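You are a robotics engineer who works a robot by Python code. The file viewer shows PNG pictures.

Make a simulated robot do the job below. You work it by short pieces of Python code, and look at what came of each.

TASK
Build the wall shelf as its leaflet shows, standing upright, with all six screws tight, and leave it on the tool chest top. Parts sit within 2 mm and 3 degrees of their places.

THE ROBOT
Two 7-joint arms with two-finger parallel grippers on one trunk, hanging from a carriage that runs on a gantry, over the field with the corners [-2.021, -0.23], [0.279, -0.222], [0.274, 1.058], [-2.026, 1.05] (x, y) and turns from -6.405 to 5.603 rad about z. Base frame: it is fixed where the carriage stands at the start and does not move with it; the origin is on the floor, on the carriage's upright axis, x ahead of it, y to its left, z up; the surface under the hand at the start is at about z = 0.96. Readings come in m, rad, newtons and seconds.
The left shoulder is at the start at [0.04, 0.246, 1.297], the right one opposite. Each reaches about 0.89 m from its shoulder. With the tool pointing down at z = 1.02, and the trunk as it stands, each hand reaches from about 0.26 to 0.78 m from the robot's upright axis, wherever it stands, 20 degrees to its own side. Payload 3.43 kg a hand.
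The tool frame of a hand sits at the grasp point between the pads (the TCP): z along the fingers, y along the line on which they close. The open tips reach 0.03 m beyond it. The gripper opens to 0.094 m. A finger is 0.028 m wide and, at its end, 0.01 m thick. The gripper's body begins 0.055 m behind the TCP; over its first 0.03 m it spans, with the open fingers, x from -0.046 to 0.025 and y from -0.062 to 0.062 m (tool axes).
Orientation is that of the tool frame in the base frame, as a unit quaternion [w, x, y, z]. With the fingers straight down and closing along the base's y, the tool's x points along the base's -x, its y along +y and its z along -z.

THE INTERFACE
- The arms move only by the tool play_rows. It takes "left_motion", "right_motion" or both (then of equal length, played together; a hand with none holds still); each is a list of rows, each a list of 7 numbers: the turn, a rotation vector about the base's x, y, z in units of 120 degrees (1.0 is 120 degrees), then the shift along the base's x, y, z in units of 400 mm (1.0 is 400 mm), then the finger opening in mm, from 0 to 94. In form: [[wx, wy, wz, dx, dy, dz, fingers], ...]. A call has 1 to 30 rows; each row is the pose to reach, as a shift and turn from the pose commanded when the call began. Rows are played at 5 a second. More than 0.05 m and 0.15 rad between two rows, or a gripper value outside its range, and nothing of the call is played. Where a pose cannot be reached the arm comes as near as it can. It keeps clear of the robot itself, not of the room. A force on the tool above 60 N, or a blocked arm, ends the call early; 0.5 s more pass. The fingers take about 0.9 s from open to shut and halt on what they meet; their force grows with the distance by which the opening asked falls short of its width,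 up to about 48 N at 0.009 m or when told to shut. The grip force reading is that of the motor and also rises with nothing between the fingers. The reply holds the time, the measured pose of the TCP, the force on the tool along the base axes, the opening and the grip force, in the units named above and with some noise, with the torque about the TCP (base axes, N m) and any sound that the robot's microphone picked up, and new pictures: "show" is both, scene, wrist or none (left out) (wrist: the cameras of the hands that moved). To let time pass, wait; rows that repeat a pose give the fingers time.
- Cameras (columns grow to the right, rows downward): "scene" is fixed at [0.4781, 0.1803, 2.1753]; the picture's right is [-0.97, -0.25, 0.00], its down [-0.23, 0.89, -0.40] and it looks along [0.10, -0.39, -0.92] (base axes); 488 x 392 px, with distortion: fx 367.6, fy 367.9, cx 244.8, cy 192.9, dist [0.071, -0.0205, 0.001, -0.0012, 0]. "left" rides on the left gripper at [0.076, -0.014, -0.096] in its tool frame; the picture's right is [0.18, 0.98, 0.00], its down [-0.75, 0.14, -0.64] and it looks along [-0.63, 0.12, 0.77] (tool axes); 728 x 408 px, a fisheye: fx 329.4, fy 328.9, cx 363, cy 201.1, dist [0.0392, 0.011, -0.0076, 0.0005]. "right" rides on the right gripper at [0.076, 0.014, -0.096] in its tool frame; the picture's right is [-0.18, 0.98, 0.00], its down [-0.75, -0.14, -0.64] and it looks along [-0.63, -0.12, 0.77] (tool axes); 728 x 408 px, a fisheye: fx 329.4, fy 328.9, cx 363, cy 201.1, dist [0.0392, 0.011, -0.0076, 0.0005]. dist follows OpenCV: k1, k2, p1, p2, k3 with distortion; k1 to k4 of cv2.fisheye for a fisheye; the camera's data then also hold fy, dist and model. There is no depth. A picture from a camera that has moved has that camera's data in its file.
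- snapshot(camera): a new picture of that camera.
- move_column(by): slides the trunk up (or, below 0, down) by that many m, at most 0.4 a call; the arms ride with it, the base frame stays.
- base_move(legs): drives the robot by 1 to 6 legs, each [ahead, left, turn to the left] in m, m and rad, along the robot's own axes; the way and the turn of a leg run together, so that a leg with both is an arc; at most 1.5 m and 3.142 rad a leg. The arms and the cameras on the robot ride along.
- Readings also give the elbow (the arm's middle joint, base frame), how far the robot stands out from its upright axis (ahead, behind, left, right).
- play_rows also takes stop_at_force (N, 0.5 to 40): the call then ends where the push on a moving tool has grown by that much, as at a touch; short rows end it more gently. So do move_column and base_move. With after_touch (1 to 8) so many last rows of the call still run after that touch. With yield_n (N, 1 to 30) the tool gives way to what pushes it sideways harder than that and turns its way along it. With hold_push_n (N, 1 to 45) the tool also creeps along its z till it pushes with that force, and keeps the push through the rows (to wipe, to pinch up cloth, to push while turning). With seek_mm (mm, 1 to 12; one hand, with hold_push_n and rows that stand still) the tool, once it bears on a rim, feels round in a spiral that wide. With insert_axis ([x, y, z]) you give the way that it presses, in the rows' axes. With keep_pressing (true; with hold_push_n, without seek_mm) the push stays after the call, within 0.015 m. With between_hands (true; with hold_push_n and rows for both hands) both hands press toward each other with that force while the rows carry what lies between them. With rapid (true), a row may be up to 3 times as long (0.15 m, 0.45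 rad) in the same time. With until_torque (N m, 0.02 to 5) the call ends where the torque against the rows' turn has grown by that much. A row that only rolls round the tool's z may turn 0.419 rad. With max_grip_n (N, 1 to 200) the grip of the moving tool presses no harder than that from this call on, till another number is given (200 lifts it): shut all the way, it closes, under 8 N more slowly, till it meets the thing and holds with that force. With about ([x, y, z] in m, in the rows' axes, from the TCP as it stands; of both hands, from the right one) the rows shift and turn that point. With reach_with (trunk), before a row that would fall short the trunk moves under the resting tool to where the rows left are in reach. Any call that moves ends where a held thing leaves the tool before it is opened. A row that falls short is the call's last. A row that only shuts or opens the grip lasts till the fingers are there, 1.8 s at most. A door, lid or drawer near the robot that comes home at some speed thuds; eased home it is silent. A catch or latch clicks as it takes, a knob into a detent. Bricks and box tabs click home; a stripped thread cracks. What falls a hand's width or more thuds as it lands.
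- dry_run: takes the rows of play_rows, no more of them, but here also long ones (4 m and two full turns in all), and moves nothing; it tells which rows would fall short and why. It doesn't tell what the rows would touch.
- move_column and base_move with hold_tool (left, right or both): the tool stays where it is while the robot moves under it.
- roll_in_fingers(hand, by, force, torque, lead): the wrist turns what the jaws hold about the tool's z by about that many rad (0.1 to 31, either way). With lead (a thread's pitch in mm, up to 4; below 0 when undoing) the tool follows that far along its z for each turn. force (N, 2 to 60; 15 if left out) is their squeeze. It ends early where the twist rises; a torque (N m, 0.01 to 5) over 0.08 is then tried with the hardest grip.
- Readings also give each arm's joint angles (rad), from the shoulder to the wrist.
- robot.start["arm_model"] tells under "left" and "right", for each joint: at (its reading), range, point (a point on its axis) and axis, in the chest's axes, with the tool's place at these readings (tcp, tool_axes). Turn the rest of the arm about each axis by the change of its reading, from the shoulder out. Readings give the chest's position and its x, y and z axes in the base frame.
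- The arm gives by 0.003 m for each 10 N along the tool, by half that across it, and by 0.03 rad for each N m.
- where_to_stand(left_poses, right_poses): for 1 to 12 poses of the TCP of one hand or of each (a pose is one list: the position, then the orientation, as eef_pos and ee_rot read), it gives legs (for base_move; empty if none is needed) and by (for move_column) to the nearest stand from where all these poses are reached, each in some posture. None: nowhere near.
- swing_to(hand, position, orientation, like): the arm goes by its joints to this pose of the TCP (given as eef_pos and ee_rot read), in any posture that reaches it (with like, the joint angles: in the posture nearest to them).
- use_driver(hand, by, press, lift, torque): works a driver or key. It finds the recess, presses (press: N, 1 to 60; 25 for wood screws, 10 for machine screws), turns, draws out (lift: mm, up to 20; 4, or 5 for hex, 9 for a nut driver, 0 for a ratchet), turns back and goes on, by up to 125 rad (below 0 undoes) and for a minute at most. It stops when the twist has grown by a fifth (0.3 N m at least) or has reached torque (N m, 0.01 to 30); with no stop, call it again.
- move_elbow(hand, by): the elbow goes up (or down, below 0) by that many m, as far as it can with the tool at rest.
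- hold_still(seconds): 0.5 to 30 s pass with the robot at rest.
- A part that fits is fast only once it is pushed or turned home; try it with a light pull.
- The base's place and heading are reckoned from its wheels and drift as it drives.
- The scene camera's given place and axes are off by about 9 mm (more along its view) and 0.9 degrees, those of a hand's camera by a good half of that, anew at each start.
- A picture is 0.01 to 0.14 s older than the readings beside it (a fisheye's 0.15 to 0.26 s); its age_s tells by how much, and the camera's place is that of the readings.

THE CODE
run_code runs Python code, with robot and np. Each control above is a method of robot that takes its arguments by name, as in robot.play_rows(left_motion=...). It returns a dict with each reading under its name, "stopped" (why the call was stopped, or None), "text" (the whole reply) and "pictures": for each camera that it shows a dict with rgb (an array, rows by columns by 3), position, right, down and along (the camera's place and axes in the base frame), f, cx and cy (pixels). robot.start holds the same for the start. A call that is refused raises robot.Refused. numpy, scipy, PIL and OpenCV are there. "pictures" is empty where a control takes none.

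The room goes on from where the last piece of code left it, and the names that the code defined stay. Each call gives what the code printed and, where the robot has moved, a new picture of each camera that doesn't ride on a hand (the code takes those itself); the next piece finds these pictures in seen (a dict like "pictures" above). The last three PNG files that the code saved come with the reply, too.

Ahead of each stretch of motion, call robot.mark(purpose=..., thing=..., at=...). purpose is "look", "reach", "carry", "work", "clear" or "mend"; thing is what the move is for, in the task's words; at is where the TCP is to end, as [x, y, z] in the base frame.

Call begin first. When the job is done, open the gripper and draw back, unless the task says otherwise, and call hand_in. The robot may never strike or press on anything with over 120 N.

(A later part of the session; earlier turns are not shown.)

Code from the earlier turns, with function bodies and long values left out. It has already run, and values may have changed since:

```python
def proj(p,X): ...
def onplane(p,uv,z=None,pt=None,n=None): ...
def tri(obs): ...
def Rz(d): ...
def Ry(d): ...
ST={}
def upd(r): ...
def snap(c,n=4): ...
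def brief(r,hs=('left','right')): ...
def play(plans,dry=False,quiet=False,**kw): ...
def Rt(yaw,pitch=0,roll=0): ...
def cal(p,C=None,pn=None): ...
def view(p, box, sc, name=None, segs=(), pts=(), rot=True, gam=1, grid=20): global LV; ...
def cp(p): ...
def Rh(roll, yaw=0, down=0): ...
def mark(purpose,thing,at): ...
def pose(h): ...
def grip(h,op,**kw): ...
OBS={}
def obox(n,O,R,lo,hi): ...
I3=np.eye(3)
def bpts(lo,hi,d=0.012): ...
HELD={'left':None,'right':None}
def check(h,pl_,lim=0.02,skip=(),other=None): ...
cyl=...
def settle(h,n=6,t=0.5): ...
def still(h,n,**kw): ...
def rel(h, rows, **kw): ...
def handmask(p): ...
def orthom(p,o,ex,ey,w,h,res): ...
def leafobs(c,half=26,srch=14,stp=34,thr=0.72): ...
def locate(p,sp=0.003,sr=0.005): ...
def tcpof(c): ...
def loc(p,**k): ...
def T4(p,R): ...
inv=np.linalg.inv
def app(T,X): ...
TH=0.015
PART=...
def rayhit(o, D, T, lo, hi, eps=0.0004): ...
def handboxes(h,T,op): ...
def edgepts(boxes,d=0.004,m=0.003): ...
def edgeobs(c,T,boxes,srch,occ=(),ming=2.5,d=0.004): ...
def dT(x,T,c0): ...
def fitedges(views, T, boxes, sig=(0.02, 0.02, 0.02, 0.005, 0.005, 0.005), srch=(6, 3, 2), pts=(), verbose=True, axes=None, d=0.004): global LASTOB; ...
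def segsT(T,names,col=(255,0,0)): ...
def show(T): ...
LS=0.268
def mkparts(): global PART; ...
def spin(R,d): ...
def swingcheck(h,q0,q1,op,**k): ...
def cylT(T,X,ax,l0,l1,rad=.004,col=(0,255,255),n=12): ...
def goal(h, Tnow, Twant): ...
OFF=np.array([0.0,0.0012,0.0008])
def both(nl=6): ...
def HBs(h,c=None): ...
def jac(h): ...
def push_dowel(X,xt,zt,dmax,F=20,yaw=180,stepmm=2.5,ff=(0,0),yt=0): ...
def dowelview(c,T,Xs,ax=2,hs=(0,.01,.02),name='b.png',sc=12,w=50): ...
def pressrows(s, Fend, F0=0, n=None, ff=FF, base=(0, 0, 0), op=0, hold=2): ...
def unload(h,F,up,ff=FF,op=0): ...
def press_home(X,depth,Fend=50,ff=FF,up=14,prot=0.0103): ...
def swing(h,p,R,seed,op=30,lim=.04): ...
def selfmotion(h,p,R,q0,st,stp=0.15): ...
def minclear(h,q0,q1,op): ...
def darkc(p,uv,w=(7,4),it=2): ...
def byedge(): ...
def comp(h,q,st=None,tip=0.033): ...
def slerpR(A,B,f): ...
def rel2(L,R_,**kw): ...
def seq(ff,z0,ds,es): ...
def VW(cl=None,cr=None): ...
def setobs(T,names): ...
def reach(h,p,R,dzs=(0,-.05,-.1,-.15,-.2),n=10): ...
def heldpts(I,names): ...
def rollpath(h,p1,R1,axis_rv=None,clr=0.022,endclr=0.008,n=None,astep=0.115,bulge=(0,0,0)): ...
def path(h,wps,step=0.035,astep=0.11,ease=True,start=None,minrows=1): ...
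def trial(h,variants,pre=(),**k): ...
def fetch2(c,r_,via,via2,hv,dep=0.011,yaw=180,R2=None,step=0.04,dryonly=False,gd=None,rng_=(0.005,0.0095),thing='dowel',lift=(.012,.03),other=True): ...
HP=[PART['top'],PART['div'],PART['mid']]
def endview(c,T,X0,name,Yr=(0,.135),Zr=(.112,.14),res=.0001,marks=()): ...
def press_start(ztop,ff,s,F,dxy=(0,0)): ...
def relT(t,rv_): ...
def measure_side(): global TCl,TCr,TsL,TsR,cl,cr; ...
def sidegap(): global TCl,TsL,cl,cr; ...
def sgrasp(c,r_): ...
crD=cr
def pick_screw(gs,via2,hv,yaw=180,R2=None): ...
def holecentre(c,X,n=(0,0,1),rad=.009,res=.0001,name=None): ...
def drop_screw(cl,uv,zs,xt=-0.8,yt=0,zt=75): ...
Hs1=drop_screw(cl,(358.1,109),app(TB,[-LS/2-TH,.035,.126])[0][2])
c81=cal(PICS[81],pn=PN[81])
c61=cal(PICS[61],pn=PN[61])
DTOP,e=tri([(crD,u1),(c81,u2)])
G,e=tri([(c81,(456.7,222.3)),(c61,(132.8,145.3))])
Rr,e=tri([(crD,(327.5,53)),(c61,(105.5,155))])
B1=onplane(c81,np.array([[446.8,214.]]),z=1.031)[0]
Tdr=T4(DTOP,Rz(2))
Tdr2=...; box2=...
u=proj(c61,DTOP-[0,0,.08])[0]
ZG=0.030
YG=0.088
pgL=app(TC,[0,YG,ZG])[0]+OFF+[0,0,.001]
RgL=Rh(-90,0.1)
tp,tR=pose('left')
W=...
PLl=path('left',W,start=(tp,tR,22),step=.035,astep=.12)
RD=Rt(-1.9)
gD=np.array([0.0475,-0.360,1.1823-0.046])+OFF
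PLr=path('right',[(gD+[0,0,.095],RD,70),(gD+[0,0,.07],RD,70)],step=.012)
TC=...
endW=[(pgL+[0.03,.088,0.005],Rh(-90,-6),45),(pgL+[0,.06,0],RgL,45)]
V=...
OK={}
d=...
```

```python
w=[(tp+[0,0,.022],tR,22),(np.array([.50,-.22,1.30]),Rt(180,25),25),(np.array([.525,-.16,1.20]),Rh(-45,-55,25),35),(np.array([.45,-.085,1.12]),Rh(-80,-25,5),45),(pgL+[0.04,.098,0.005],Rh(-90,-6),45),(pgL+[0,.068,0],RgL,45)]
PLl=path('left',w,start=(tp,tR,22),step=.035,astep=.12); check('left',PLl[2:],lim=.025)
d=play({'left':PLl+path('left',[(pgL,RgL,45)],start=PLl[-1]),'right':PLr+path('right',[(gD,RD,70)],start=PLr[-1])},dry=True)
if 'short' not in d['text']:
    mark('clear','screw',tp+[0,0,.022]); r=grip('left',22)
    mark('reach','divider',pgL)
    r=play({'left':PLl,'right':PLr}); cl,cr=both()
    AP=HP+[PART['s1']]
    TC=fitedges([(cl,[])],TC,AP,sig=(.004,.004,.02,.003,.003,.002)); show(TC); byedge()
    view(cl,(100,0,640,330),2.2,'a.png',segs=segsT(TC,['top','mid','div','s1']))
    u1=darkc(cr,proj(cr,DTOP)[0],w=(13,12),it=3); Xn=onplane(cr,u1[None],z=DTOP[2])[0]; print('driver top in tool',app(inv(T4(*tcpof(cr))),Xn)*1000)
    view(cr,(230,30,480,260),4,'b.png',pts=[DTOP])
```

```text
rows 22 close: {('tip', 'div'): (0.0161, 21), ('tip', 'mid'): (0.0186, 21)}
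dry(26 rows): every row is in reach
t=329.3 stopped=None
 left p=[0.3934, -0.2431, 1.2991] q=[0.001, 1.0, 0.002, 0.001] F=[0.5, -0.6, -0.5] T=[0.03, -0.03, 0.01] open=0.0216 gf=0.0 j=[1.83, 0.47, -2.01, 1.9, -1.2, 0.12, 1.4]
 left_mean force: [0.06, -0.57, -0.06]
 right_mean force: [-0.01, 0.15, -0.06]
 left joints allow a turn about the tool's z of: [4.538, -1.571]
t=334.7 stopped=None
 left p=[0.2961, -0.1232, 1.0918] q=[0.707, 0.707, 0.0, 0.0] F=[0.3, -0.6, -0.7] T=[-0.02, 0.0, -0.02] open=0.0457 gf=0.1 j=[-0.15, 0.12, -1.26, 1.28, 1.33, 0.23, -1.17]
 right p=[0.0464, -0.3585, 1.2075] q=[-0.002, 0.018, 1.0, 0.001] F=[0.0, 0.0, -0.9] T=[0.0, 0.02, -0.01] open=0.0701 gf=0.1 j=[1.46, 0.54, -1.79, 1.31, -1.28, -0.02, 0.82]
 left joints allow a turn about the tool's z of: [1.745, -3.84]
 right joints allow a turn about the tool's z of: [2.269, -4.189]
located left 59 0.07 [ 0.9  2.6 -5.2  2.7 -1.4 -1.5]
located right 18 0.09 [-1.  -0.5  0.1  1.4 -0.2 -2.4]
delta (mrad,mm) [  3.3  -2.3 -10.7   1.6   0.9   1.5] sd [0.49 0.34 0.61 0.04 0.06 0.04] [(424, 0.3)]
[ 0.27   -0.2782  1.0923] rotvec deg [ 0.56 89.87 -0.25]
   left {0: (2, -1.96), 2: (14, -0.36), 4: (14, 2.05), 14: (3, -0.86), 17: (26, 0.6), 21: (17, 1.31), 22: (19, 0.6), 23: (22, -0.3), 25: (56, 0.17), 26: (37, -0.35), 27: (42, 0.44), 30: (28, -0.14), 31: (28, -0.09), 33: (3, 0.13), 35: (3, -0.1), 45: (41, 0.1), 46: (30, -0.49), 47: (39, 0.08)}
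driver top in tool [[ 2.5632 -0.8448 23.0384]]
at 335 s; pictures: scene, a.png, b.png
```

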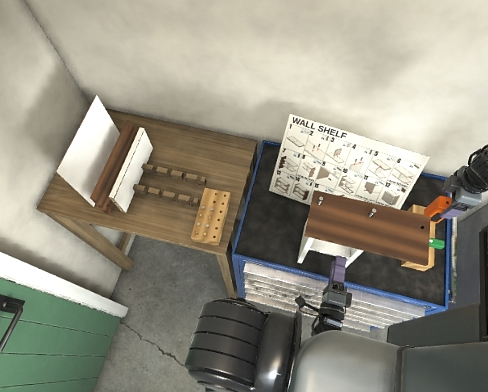

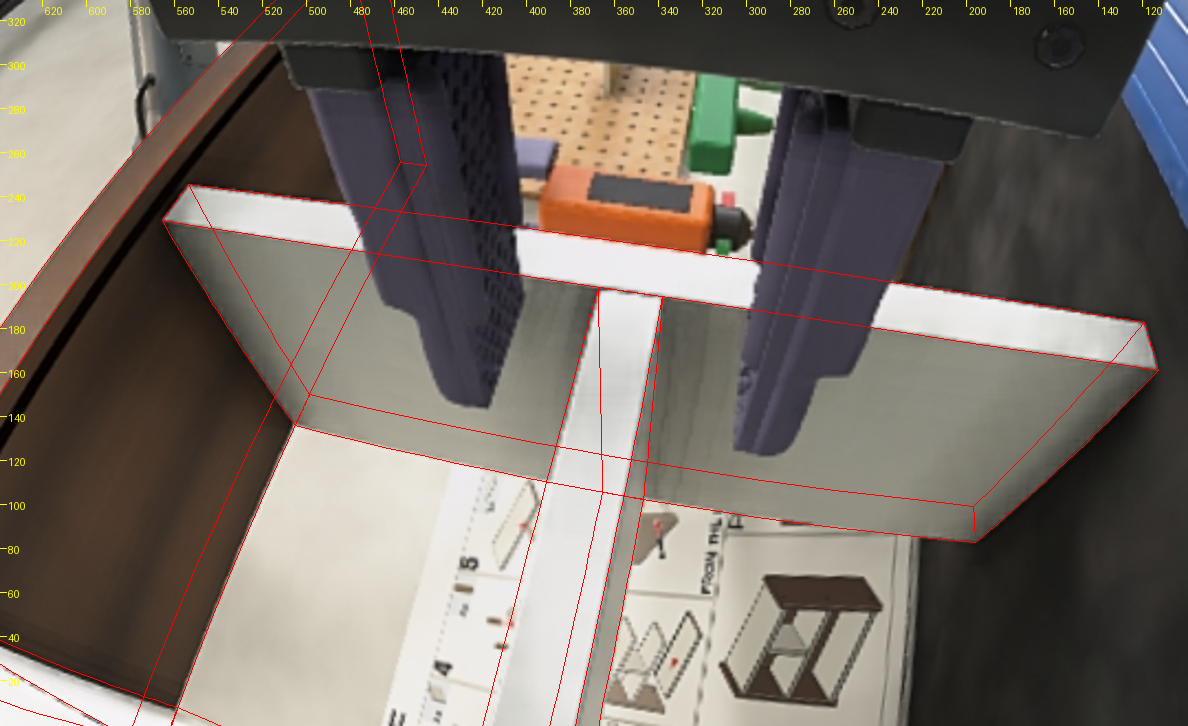

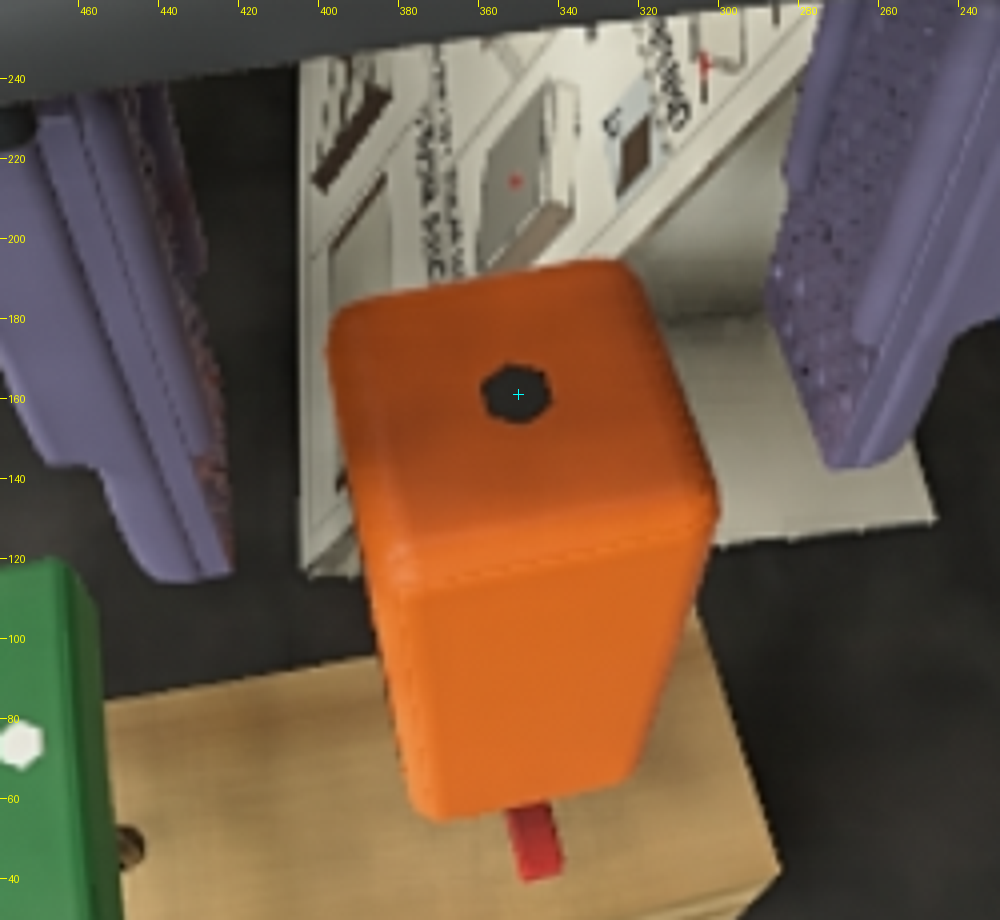

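```python
tl,Rl_=pose('left'); tr,Rr_=pose('right')
pgL=tl+app(TC,[0,YG,ZG])[0]-tcpof(cl)[0]; RgL=Rh(-90,0)
gD=tr+Rr_@np.array([.0012,-.0004,.070]); RD=Rt(-1.9,0.8); print(pgL,gD)
PLl=path('left',[(pgL,RgL,36)],step=.022); PLr=path('right',[(gD,RD,62)],step=.022)
n=max(len(PLl),len(PLr))+1; PLl+=[PLl[-1]]*(n-len(PLl)); PLr+=[PLr[-1]]*(n-len(PLr))
mark('reach','electric driver',gD)
r=play({'left':PLl+[(pgL,RgL,0)],'right':PLr+[(gD,RD,0)]})
cl,cr=both(); print(ST['left_mean force'],ST['right_mean force'],ST['left_ft_torque'],ST['right_ft_torque'])
TC=fitedges([(cl,[])],TC,AP,sig=(.004,.004,.02,.003,.003,.002)); show(TC)
view(cl,(100,0,640,330),2.2,'a.png',segs=segsT(TC,['top','mid','div','s1']))
view(cr,(230,30,480,260),4,'b.png')
```

```text
[ 0.2984 -0.1894  1.0941] [ 0.0466 -0.3594  1.1376]
t=338.0 stopped=None
 left p=[0.2978, -0.1925, 1.0945] q=[0.707, 0.707, 0.001, 0.001] F=[0.5, -0.8, 0.2] T=[-0.23, -0.03, -0.08] open=0.0189 gf=48.0 j=[-0.09, 0.08, -1.12, 1.26, 1.16, 0.22, -1.2]
 right p=[0.0448, -0.3593, 1.1363] q=[0.007, 0.016, 1.0, -0.001] F=[-1.0, -1.5, -0.9] T=[0.0, 0.0, 0.0] open=0.0463 gf=47.5 j=[1.35, 0.5, -1.82, 1.18, -1.16, -0.04, 0.74]
 left_mean force: [0.07, -0.15, -0.29]
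 right_mean force: [-0.23, -0.43, 0.01]
 left joints allow a turn about the tool's z of: [1.92, -2.793]
 right joints allow a turn about the tool's z of: [2.443, -4.014]
located left 32 0.05 [-2.8  3.6 -3.1  1.5 -0.  -2.3]
no leaflet 0
[0.35, 0.1, -0.04] [0.24, -0.34, -0.27] [0.32, 0.01, -0.03] [-0.04, 0.05, -0.03]
delta (mrad,mm) [-2.2 -2.   2.8 -0.6  0.2 -0.3] sd [0.29 0.26 0.76 0.04 0.04 0.03] [(242, 0.21)]
[ 0.2695 -0.278   1.0922] rotvec deg [ 0.33 89.75 -0.23]
at 339 s; pictures: scene, a.png, b.png
```

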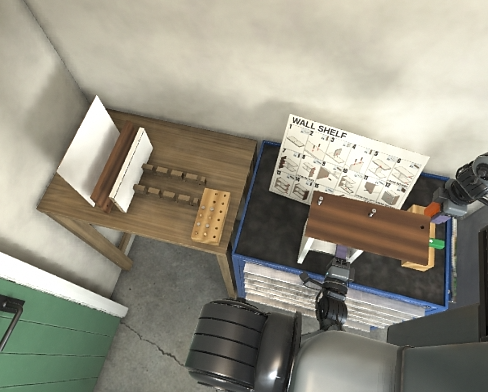

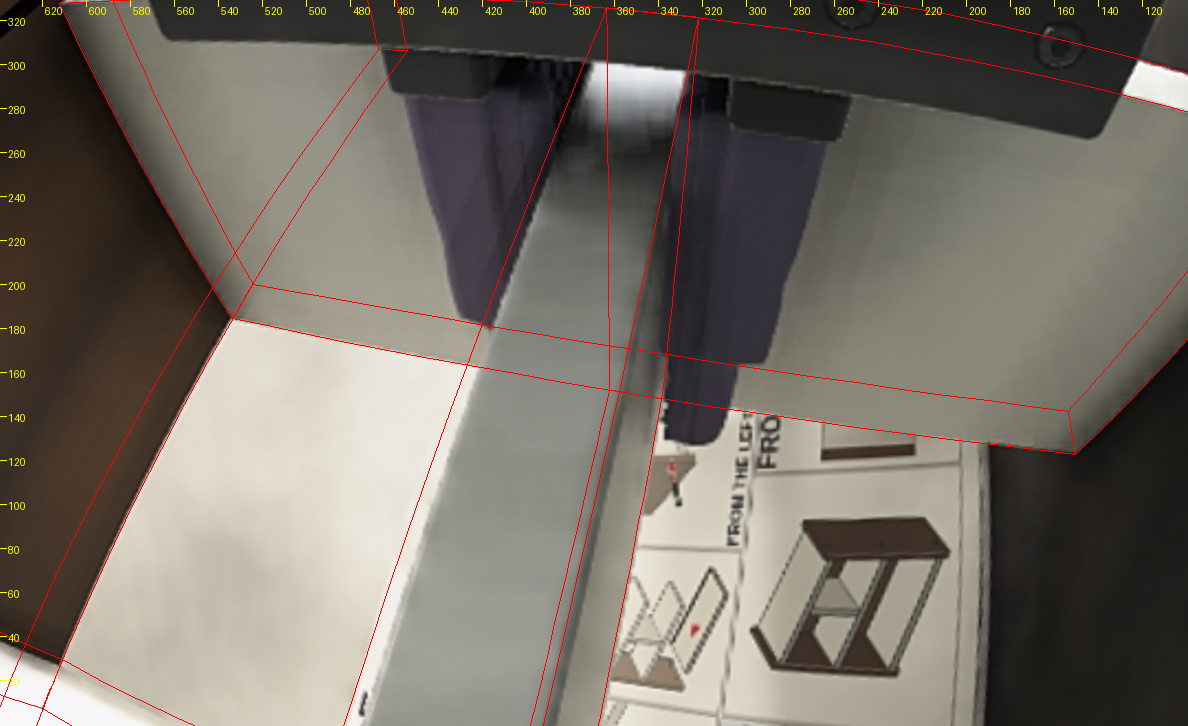

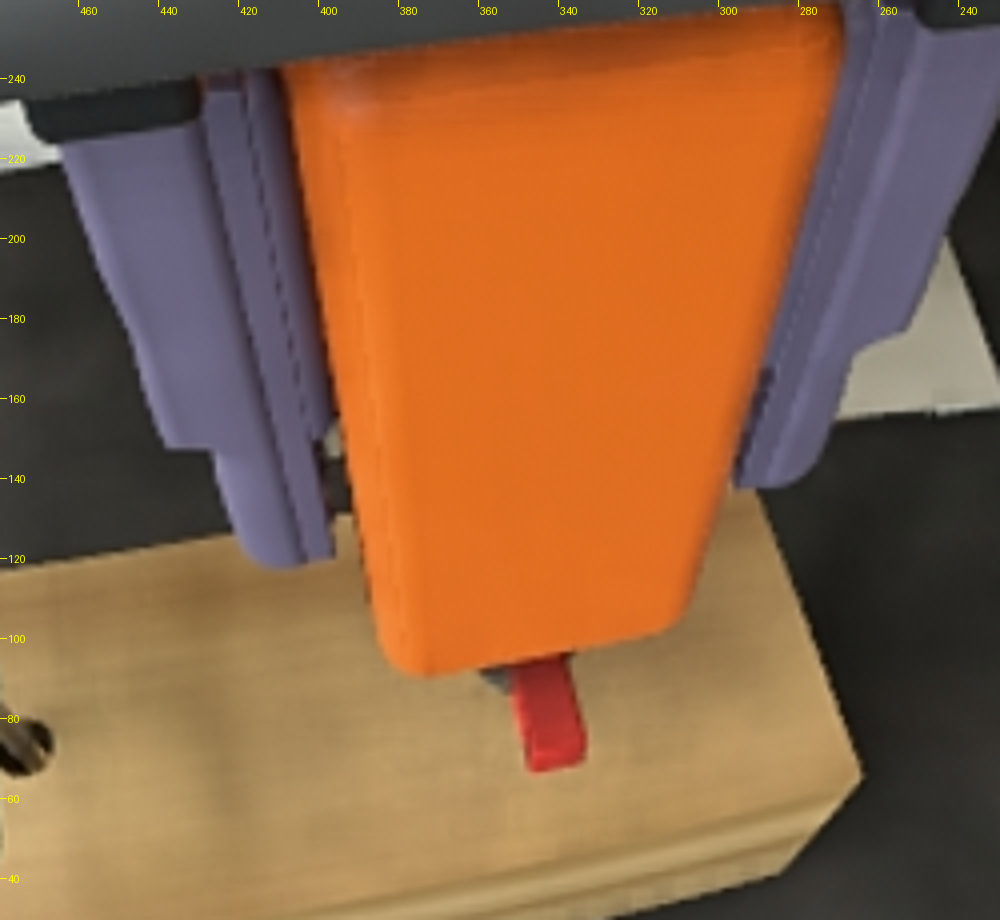

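```python
DRV_HOME=pose('right'); DRV_HOME_READ=np.array(ST['right_eef_pos']); print(DRV_HOME)
INA=inv(T4(*tcpof(cl)))@TC
Hs=app(TC,[-LS/2-TH,.035,-.0075])[0]; Hs1=app(TC,[-LS/2-TH,.035,.126])[0]; print(Hs,Hs1)
mark('carry','electric driver',Hs+[0,0,.19])
r=rel('right',[(0,0,d,0) for d in (6,18,36,58,80,92)])
cr=cal(settle('right',10)); print(ST['right_mean force'],ST['right_ft_torque'],ST['right_opening'])
Tt_=T4(*tcpof(cr)); S=sum([cylT(Tt_,[0,0,0],2,z_,z_,rad=.002,col=(0,255,0))[:12] for z_ in (.12,.14,.16)],[])+segsT(Tt_,[((-.018,-.021,-.046),(.018,.021,.059))])
view(cr,(300,30,410,130),9,'b.png',segs=S,gam=.8,grid=10)
cs_=cal(snap('scene',20)); u=proj(cs_,app(Tt_,[0,0,.11]))[0]
view(cs_,(u[0]-25,u[1]-25,u[0]+25,u[1]+25),18,'a.png',rot=False,grid=10,pts=[app(Tt_,[0,0,z_])[0] for z_ in (.1,.12,.14,.16)])
```

```text
(array([ 0.0457, -0.3584,  1.1363]), array([[-0.9994,  0.0332,  0.013 ],
       [ 0.0331,  0.9994, -0.003 ],
       [-0.0131, -0.0026, -0.9999]]))
[ 0.2616 -0.2431  1.2412] [ 0.3951 -0.2439  1.2418]
t=340.3 stopped=None
 right p=[0.0459, -0.3576, 1.2293] q=[0.008, 0.016, 1.0, 0.0] F=[0.3, 0.3, -3.2] T=[-0.01, 0.02, 0.01] open=0.0462 gf=46.7 j=[1.52, 0.57, -1.81, 1.36, -1.29, 0.02, 0.84]
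 right joints allow a turn about the tool's z of: [2.269, -4.189]
[0.32, -0.21, -3.42] [0.02, -0.01, 0.03] 0.0462
at 341 s; pictures: scene, b.png, a.png
```

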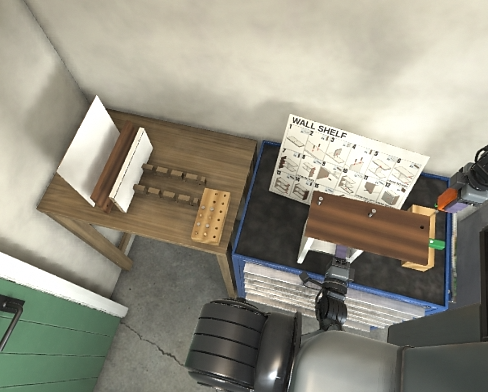

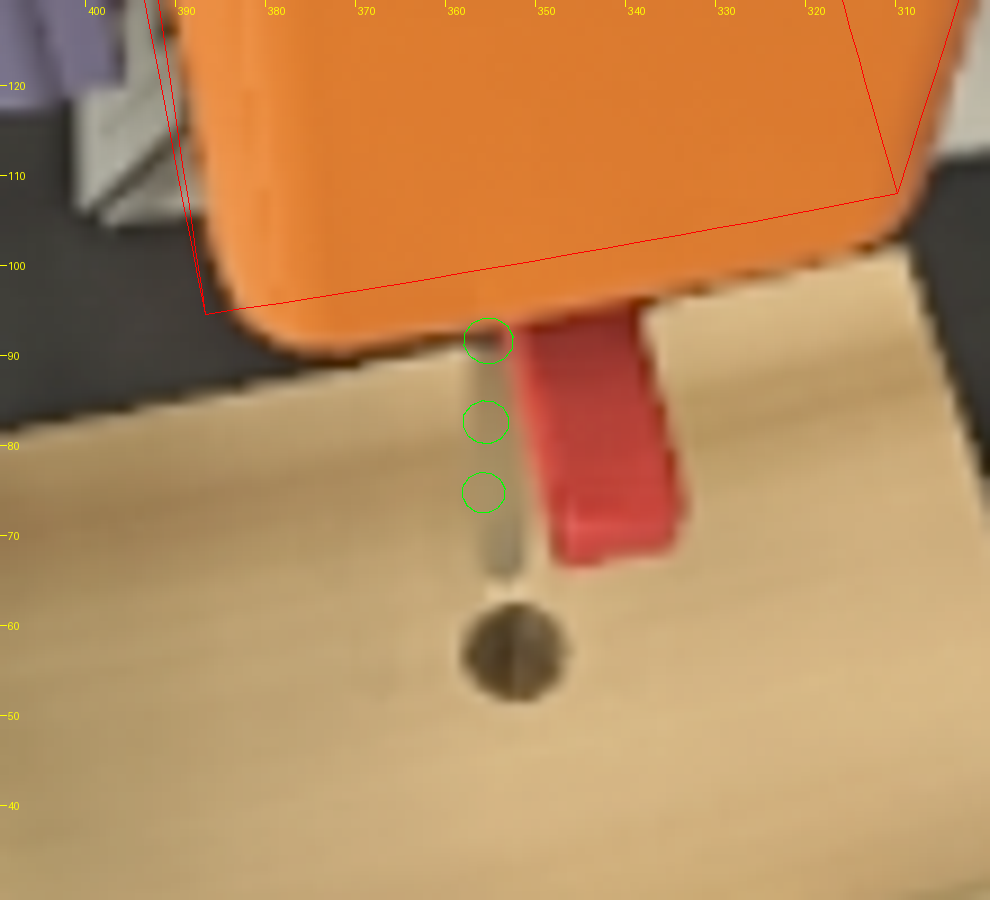

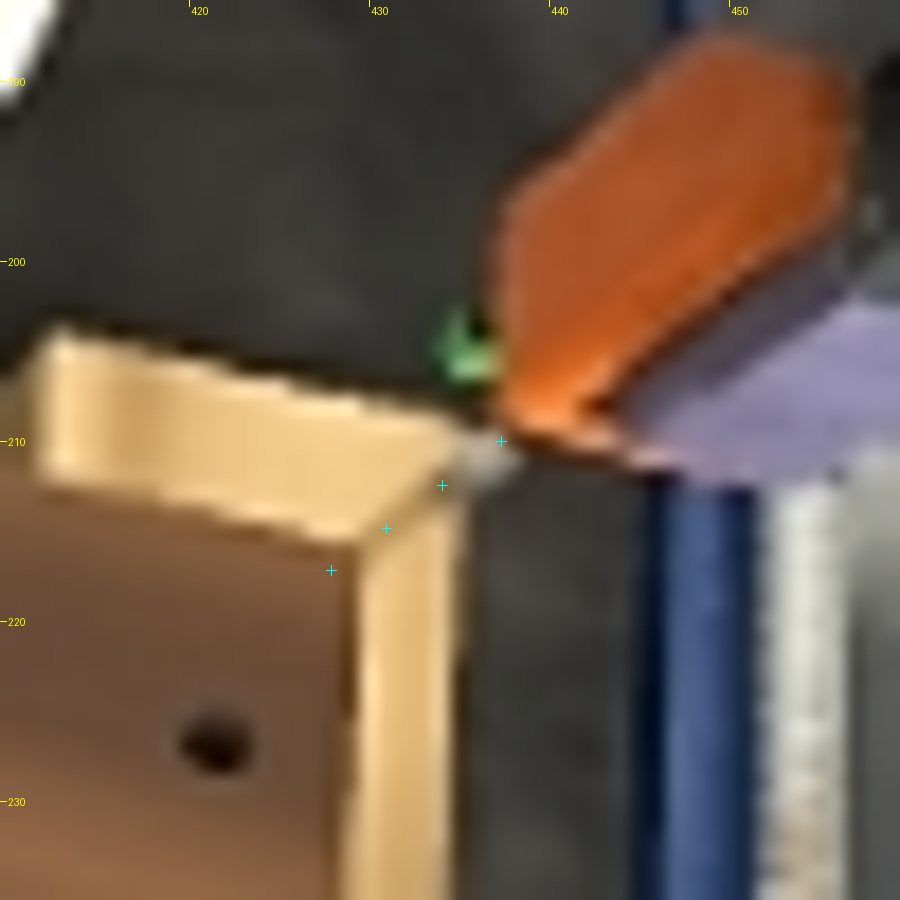

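```python
def tip_on_ray(c,uv,zt):
    Tt_=T4(*tcpof(c)); X=onplane(c,np.array([uv],float),pt=app(Tt_,[0,0,zt])[0],n=Tt_[:3,2]); return app(inv(Tt_),X)[0]
TIPUV=(353.7,67.3); TIP=tip_on_ray(cr,TIPUV,.167); print(TIP, tip_on_ray(cr,TIPUV,.16),tip_on_ray(cr,(355.2,90),.118))
HELD['right']=np.vstack([bpts((-.018,-.021,-.046),(.018,.021,.064)),bpts((-.018,-.012,.064),(.033,.012,.09)),bpts((-.002,-.003,.09),(.005,.003,.167))]); OBS.pop('driver')
RDv=Rt(0,0.5)
hv=Hs+[0,0,.033+.016]+OFF-RDv@TIP; print(hv)
W=[(np.array([.05,-.33,1.36]),RDv,0),(np.array([.09,-.28,1.45]),RDv,0),(hv+[-.04,0,.012],RDv,0),(hv,RDv,0)]
PL=trial('right',{'a':W},step=.04)
if PL is not None:
    r=play({'right':PL}); cr=loc(settle('right',10)); Tt_=T4(*tcpof(cr)); tipw=app(Tt_,TIP)[0]; print(tipw)
    view(cr,(200,0,520,260),3,'c.png',segs=segsT(TC,['s1']))
    view(cr,(325,35,385,95),14,'b.png',gam=.8,grid=10,segs=cyl(Hs,Hs[2],Hs[2]+.033,rad=.005,col=(0,255,0)))
    cs_=cal(snap('scene',20)); u=proj(cs_,tipw)[0]
    view(cs_,(u[0]-20,u[1]-20,u[0]+20,u[1]+20),20,'a.png',rot=False,grid=10,pts=[app(Tt_,TIP+[0,0,z_])[0] for z_ in (-.04,-.02,0)]+[Hs+[0,0,.033]])
```

```text
[ 0.0047 -0.0009  0.167 ] [ 0.0067 -0.0005  0.16  ] [0.002  0.0004 0.118 ]
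[ 0.2648 -0.241   1.458 ]
a dry(12 rows): every row is in reach
rows 12 close: {('held', 'scr0'): (0.0174, 11)}
t=344.3 stopped=None
 right p=[0.2625, -0.2429, 1.4578] q=[0.003, 0.001, 1.0, 0.002] F=[-0.6, -0.3, -2.6] T=[0.02, 0.02, 0.01] open=0.0462 gf=46.9 j=[2.19, 0.17, -1.94, 1.75, -1.2, 0.56, 1.58]
 right joints allow a turn about the tool's z of: [1.396, -4.887]
located right 201 0.05 [-0.7 -1.7  1.7  0.4 -1.2 -3.3]
[ 0.2605 -0.2438  1.289 ]
at 345 s; pictures: scene, c.png, b.png, a.png
```

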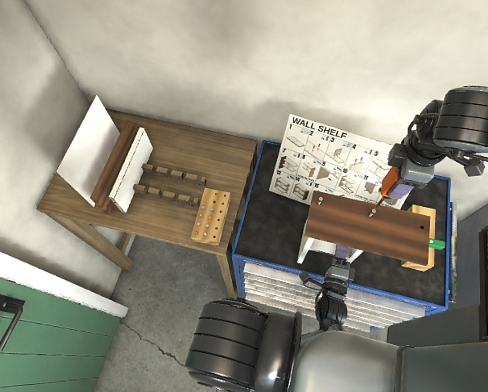

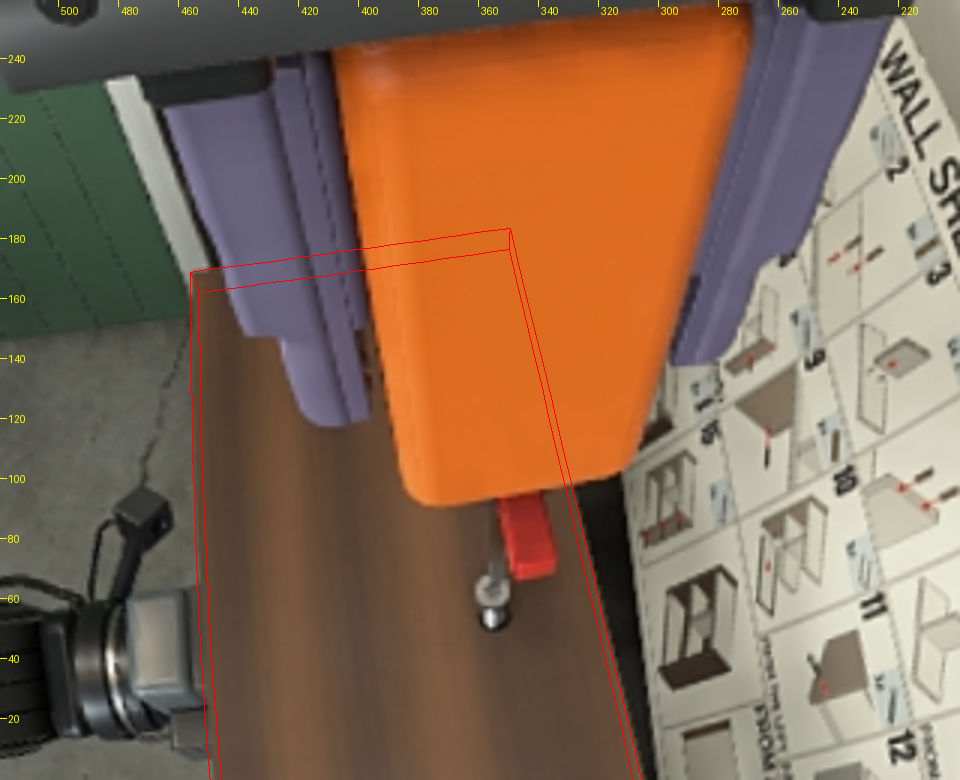

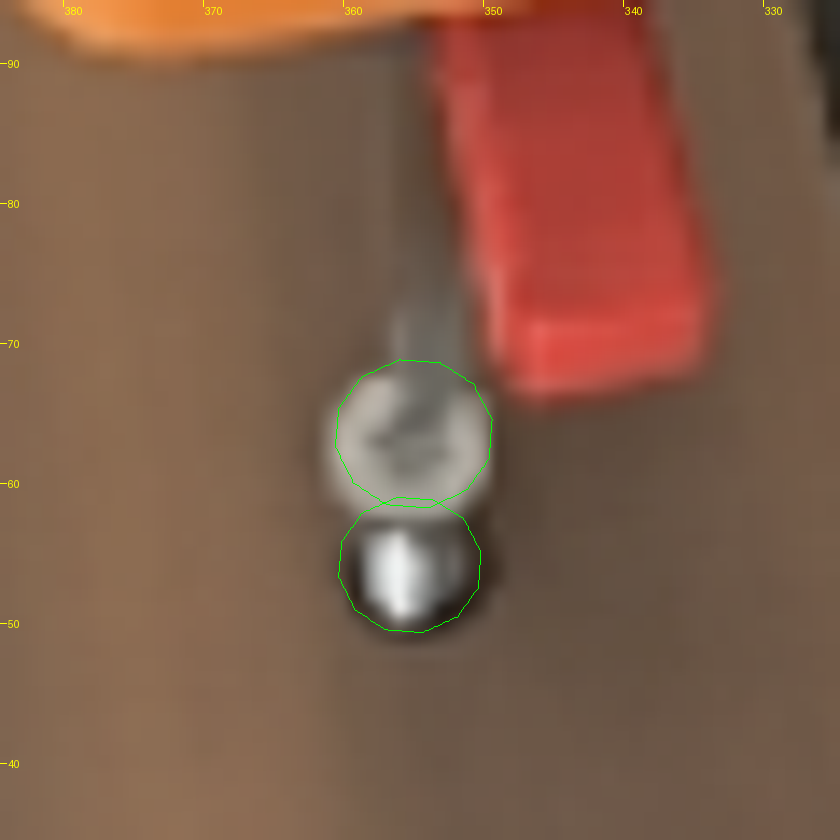

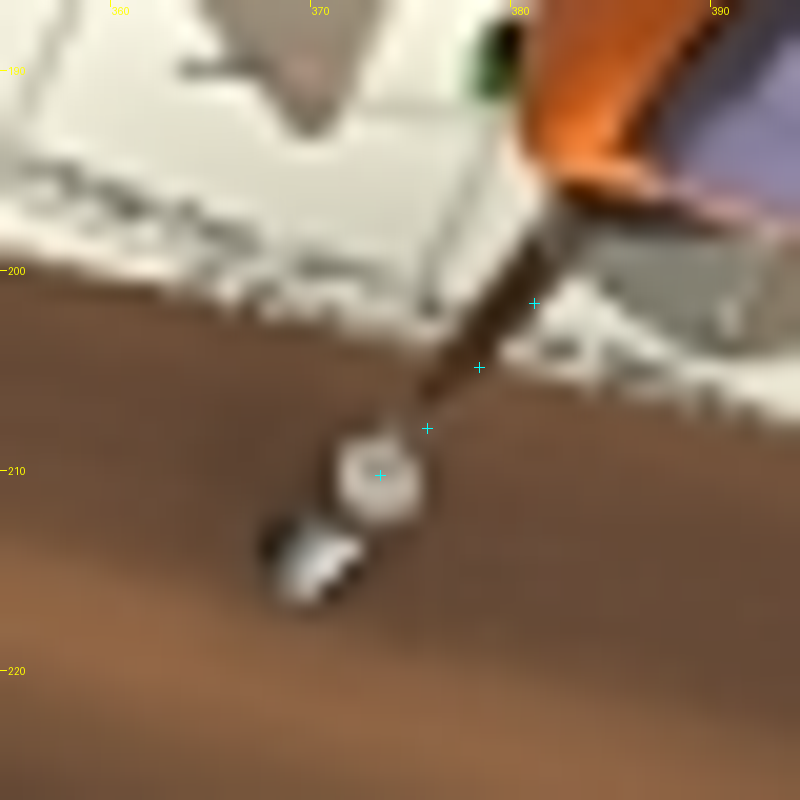

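```python
g=cs_['rgb'].astype(float).mean(2); cen=[]
for v in (199,200,201,202):
    row=g[v,374:386]; bg=np.percentile(row,80); w=np.clip(bg-row-25,0,None); cen.append((374+(w*np.arange(12)).sum()/w.sum(),v)); print(v,np.round(row),cen[-1])
hc=onplane(cr,np.array([[355.3,63.0]]),z=Hs[2]+.033)[0]; print('head',hc,proj(cs_,hc))
m=np.clip(cs_['rgb'][207:214,370:378,2].astype(float)-90,0,None); yy,xx=np.mgrid[207:214,370:378]; hu=np.array([(m*xx).sum(),(m*yy).sum()])/m.sum(); dlt=hu-proj(cs_,hc)[0]; print(hu,dlt)
base=np.array([.0005,.0004,.07])
for zt in (.167,.172,.177,.182,.187):
    t=tip_on_ray(cr,TIPUV,zt); L=np.array([base+(t-base)*f for f in np.linspace(0.3,1,15)]); uv=proj(cs_,app(Tt_,L))+dlt
    print(zt,np.round(t*1000,1),'tip uv',np.round(uv[-1],1),[round(float(np.interp(v,uv[:,1],uv[:,0])-u),2) for u,v in cen],'head-tip',np.round((hc-app(Tt_,t)[0])*1000,1))
```

```text
199 [205. 204. 172. 177. 207. 216. 163.  50.  85.  74. 107. 131.] (np.float64(382.36706737489516), 199)
200 [175. 193. 159. 200. 212. 185.  71.  41.  61. 110. 129. 120.] (np.float64(381.81370209181523), 200)
201 [167. 168. 143. 203. 202.  91.  36.  43. 100. 210. 190. 103.] (np.float64(380.64788042146535), 201)
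202 [192. 165. 101. 148.  97.  37.  40.  74. 209. 223. 215. 210.] (np.float64(378.80496341075406), 202)
head [ 0.2612 -0.2427  1.2742] [[373.7012 210.4443]]
[373.3735 210.5048] [-0.3277  0.0605]
0.167 [  4.7  -0.9 167. ] tip uv [375.5 208. ] [-0.21, -0.4, 0.03, 1.13] head-tip [  0.7   1.1 -14.8]
0.172 [  3.2  -1.3 172. ] tip uv [374.3 208.5] [-0.58, -0.81, -0.44, 0.62] head-tip [-0.8  1.5 -9.8]
0.177 [  1.8  -1.7 177. ] tip uv [373.1 209. ] [-0.91, -1.2, -0.87, 0.14] head-tip [-2.3  1.8 -4.8]
0.182 [  0.4  -2.  182. ] tip uv [371.9 209.4] [-1.23, -1.56, -1.27, -0.31] head-tip [-3.7  2.1  0.2]
0.187 [ -1.1  -2.4 187. ] tip uv [370.8 209.9] [-1.52, -1.9, -1.65, -0.74] head-tip [-5.2  2.5  5.2]
at 345 s; pictures: none, as the robot has not moved
```

```python
TIP=tip_on_ray(cr,TIPUV,.171); d_=(hc-app(Tt_,TIP)[0])*1000; print(TIP,d_)
mark('work','screw',pose('right')[0]+[0,0,-.045])
r=rel('right',[(d_[0],d_[1],(d_[2]+6.5)*f,0) for f in (.6,1,1)])
zstart=r['right_eef_pos'][2]
r=upd(robot.use_driver(hand='right',by=125,press=25,lift=5)); print(r['text'])
```

```text
[ 0.0035 -0.0012  0.171 ] [ -0.4846   1.3943 -10.803 ]
t=345.8 stopped=None
 right p=[0.2624, -0.2421, 1.4535] q=[0.003, 0.001, 1.0, 0.002] F=[-0.8, 0.5, -3.4] T=[0.01, 0.02, 0.0] open=0.0462 gf=46.8 j=[2.18, 0.18, -1.94, 1.76, -1.2, 0.55, 1.59]
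 right joints allow a turn about the tool's z of: [1.396, -4.887]
time_s: 369.5
left_eef_pos: [0.2976, -0.192, 1.0955]
left_ee_rot: [0.707, 0.707, -0.001, 0.0]
left_force: [-0.6, 1.2, -1.2]
left_ft_torque: [-0.21, 0.1, -0.08]
left_opening: 0.0189
left_grasp_force: 48.3
left_joint angles: [-0.087, 0.079, -1.115, 1.253, 1.161, 0.223, -1.201]
left_elbow: [0.5148, 0.1753, 1.2557]
right_eef_pos: [0.2601, -0.2388, 1.4136]
right_ee_rot: [0.008, -0.028, 1.0, -0.005]
right_force: [1.3, -0.9, -3.1]
right_ft_torque: [-0.18, -0.2, 0.02]
right_opening: 0.0462
right_grasp_force: 46.5
right_joint angles: [2.098, 0.192, -1.944, 1.806, -1.173, 0.429, 1.559]
right_elbow: [-0.0132, -0.139, 1.7551]
trunk travel left (down, up): [-0.748, 0.033]
robot x, y, heading: [0.2696, 0.1988, -1.561]
stands out: [0.487, 0.094, 0.324, 0.347]
chest position: [0.2687, 0.1989, 1.5961]
chest axes: [[0.0082, -1.0, -0.0004], [1.0, 0.0082, 0.0], [0.0, -0.0004, 1.0]]
heard: click
turned: 0.0
stopped: the twist has grown
at 369 s; pictures: scene
```

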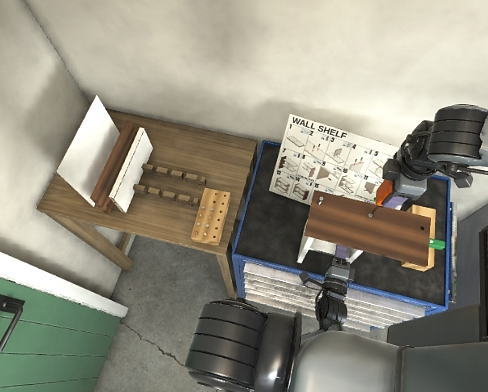

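```python
print(r['stopped'])
mark('clear','electric driver',pose('right')[0]+[0,0,.03])
r=rel('right',[(0,0,d,0) for d in (4,12,28,46)])
cr=loc(settle('right',10)); Tt_=T4(*tcpof(cr)); print(ST['right_mean force'],ST['left_mean force'])
view(cr,(325,35,385,105),12,'b.png',gam=.8,grid=10,segs=cyl(Hs,Hs[2],Hs[2],rad=.005,col=(0,255,0))[:12],pts=[np.array(TIPUV)])
cs_=cal(snap('scene',12)); u=proj(cs_,Hs)[0]
view(cs_,(u[0]-20,u[1]-25,u[0]+25,u[1]+15),18,'a.png',rot=False,grid=10,pts=[app(Tt_,TIP)[0],Hs])
cl=cal(snap('left',8)); view(cl,(440,0,660,330),3,'c.png',gam=.7)
```

```text
the twist has grown
t=370.7 stopped=None
 right p=[0.2597, -0.2384, 1.4602] q=[0.005, -0.03, 1.0, -0.005] F=[0.2, 0.5, -3.0] T=[-0.03, 0.01, 0.03] open=0.0462 gf=46.3 j=[2.17, 0.2, -1.9, 1.78, -1.24, 0.52, 1.53]
 right joints allow a turn about the tool's z of: [1.396, -4.887]
located right 215 0.05 [-0.1 -1.   1.2 -0.1 -0.7 -1.5]
[-0.26, 0.17, -3.11] [-0.04, -0.15, -0.13]
at 371 s; pictures: scene, b.png, a.png, c.png
```

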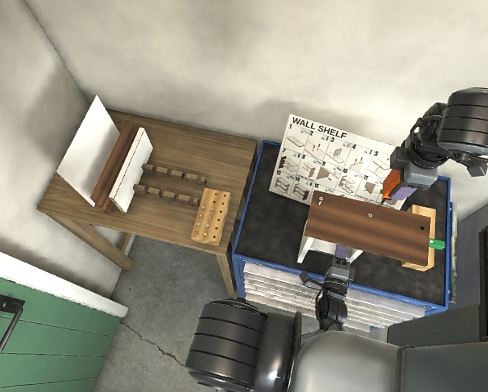

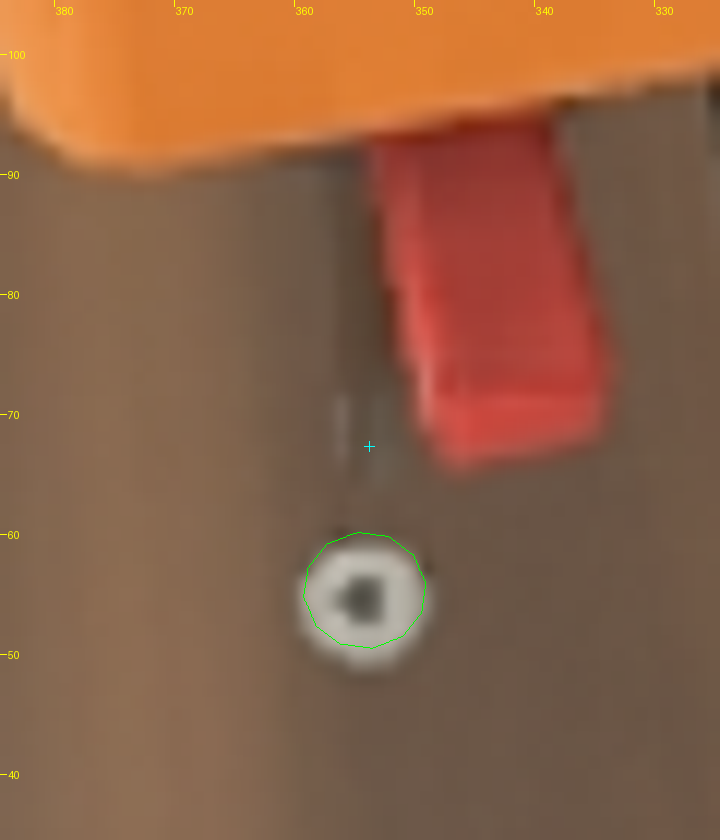

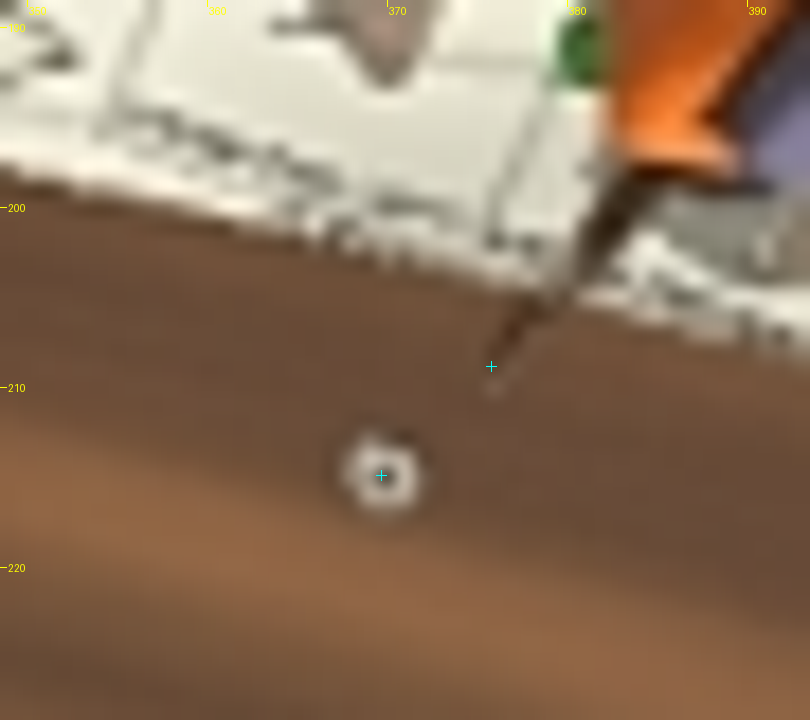

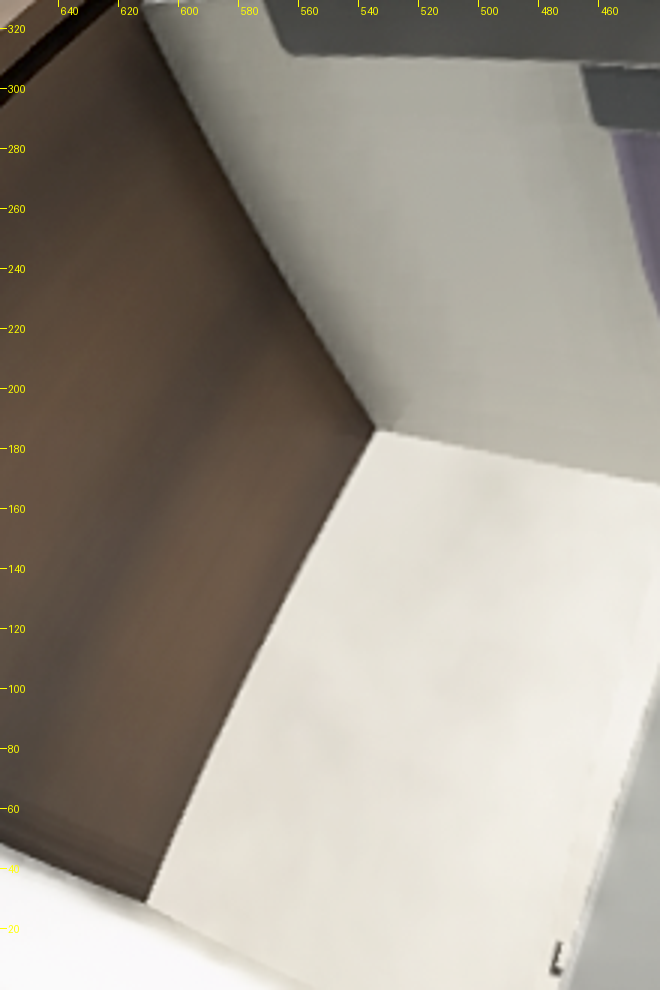

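```python
TIPUV=(353.7,66.6); TIP=tip_on_ray(cr,TIPUV,.171); print(TIP)
OBS.pop('scr0')
hv=Hs1+[0,0,.033+.014]+np.array([0.001,0.0015,.002])-RDv@TIP
mark('carry','electric driver',hv)
PL=trial('right',{'a':[(hv+[-.03,0,.003],RDv,0),(hv,RDv,0)]},step=.035)
def look_head(H,zh=.033):
    global cr,Tt_
    cr=loc(settle('right',10)); Tt_=T4(*tcpof(cr))
    u=proj(cr,H+[0,0,zh])[0]; print('model uv',u)
    view(cr,(u[0]-18,u[1]-22,u[0]+18,u[1]+20),20,'b.png',gam=.8,grid=5,segs=cyl(H,H[2],H[2]+zh,rad=.005,col=(0,255,0)),pts=[np.array(TIPUV)])
if PL is not None:
    r=play({'right':PL}); look_head(Hs1)
```

```text
[ 0.0041 -0.0011  0.171 ]
a dry(5 rows): every row is in reach
rows 5 close: {}
t=372.9 stopped=None
 right p=[0.3976, -0.2408, 1.4624] q=[0.003, -0.005, 1.0, -0.002] F=[-0.1, 0.0, -3.4] T=[0.0, 0.01, -0.01] open=0.0462 gf=46.6 j=[2.14, -0.21, -1.88, 1.34, -1.26, 0.64, 1.57]
 right joints allow a turn about the tool's z of: [1.396, -2.443]
located right 178 0.04 [-1.5 -2.3  1.4 -0.3  1.1 -1.9]
model uv [352.7941  61.4559]
at 373 s; pictures: scene, b.png
```

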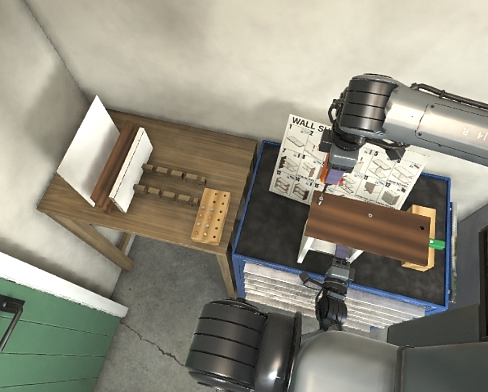

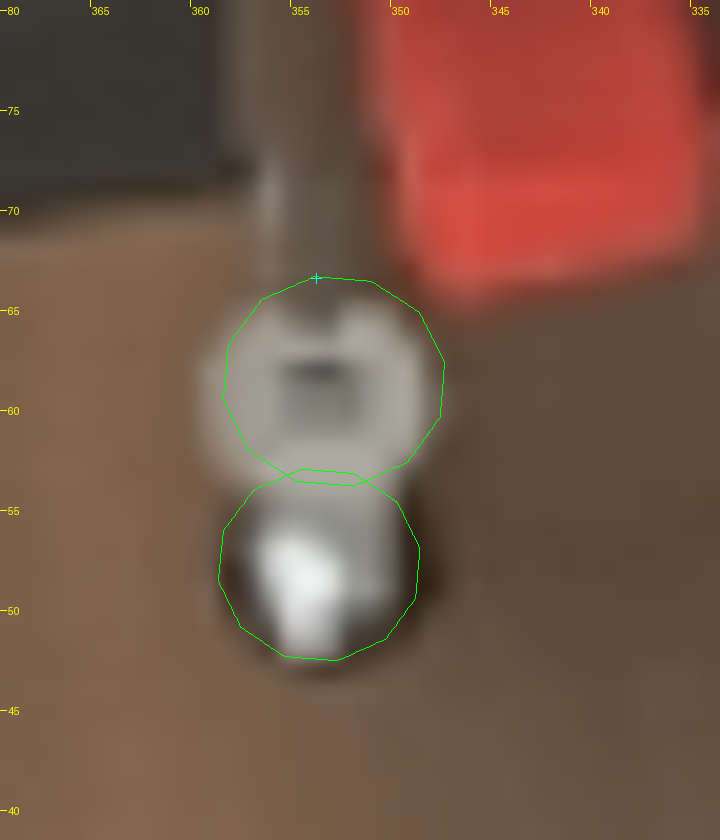

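```python
def drive(uv,zhead):
    global TIP
    TIP=tip_on_ray(cr,TIPUV,.171); hc=onplane(cr,np.array([uv],float),z=zhead)[0]; d_=(hc-app(Tt_,TIP)[0])*1000; print(d_)
    mark('work','screw',pose('right')[0]+[0,0,-.045])
    r=rel('right',[(d_[0],d_[1],(d_[2]+6.5)*f,0) for f in (.6,1,1)]); z0=r['right_eef_pos'][2]
    r=upd(robot.use_driver(hand='right',by=125,press=25,lift=5)); brief(r); print('went down',(z0-r['right_eef_pos'][2])*1000); return r
TIPUV=(353.8,66.2)
r=drive((353.7,60.5),Hs1[2]+.033)
```

```text
[ -0.8904  -0.2213 -14.9373]
t=374.2 stopped=None
 right p=[0.396, -0.2419, 1.4536] q=[0.004, -0.005, 1.0, -0.001] F=[-0.5, -0.1, -3.0] T=[-0.01, 0.0, -0.02] open=0.0462 gf=47.0 j=[2.12, -0.21, -1.88, 1.36, -1.25, 0.62, 1.58]
 right joints allow a turn about the tool's z of: [1.396, -2.443]
t=398.8 stopped=the twist has grown
 left p=[0.2975, -0.1923, 1.0954] q=[0.707, 0.707, -0.001, 0.0] F=[-0.3, -0.5, -0.5] T=[0.14, -0.01, -0.09] open=0.0189 gf=48.1 j=[-0.09, 0.08, -1.12, 1.26, 1.16, 0.22, -1.2]
 right p=[0.396, -0.2411, 1.4133] q=[0.006, -0.036, 0.999, -0.008] F=[1.2, 0.0, -2.8] T=[0.07, 0.01, 0.01] open=0.0462 gf=46.7 j=[2.05, -0.2, -1.91, 1.4, -1.2, 0.52, 1.56]
 heard: click
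 turned: 0.0
went down 40.300000000000004
at 399 s; pictures: scene
```

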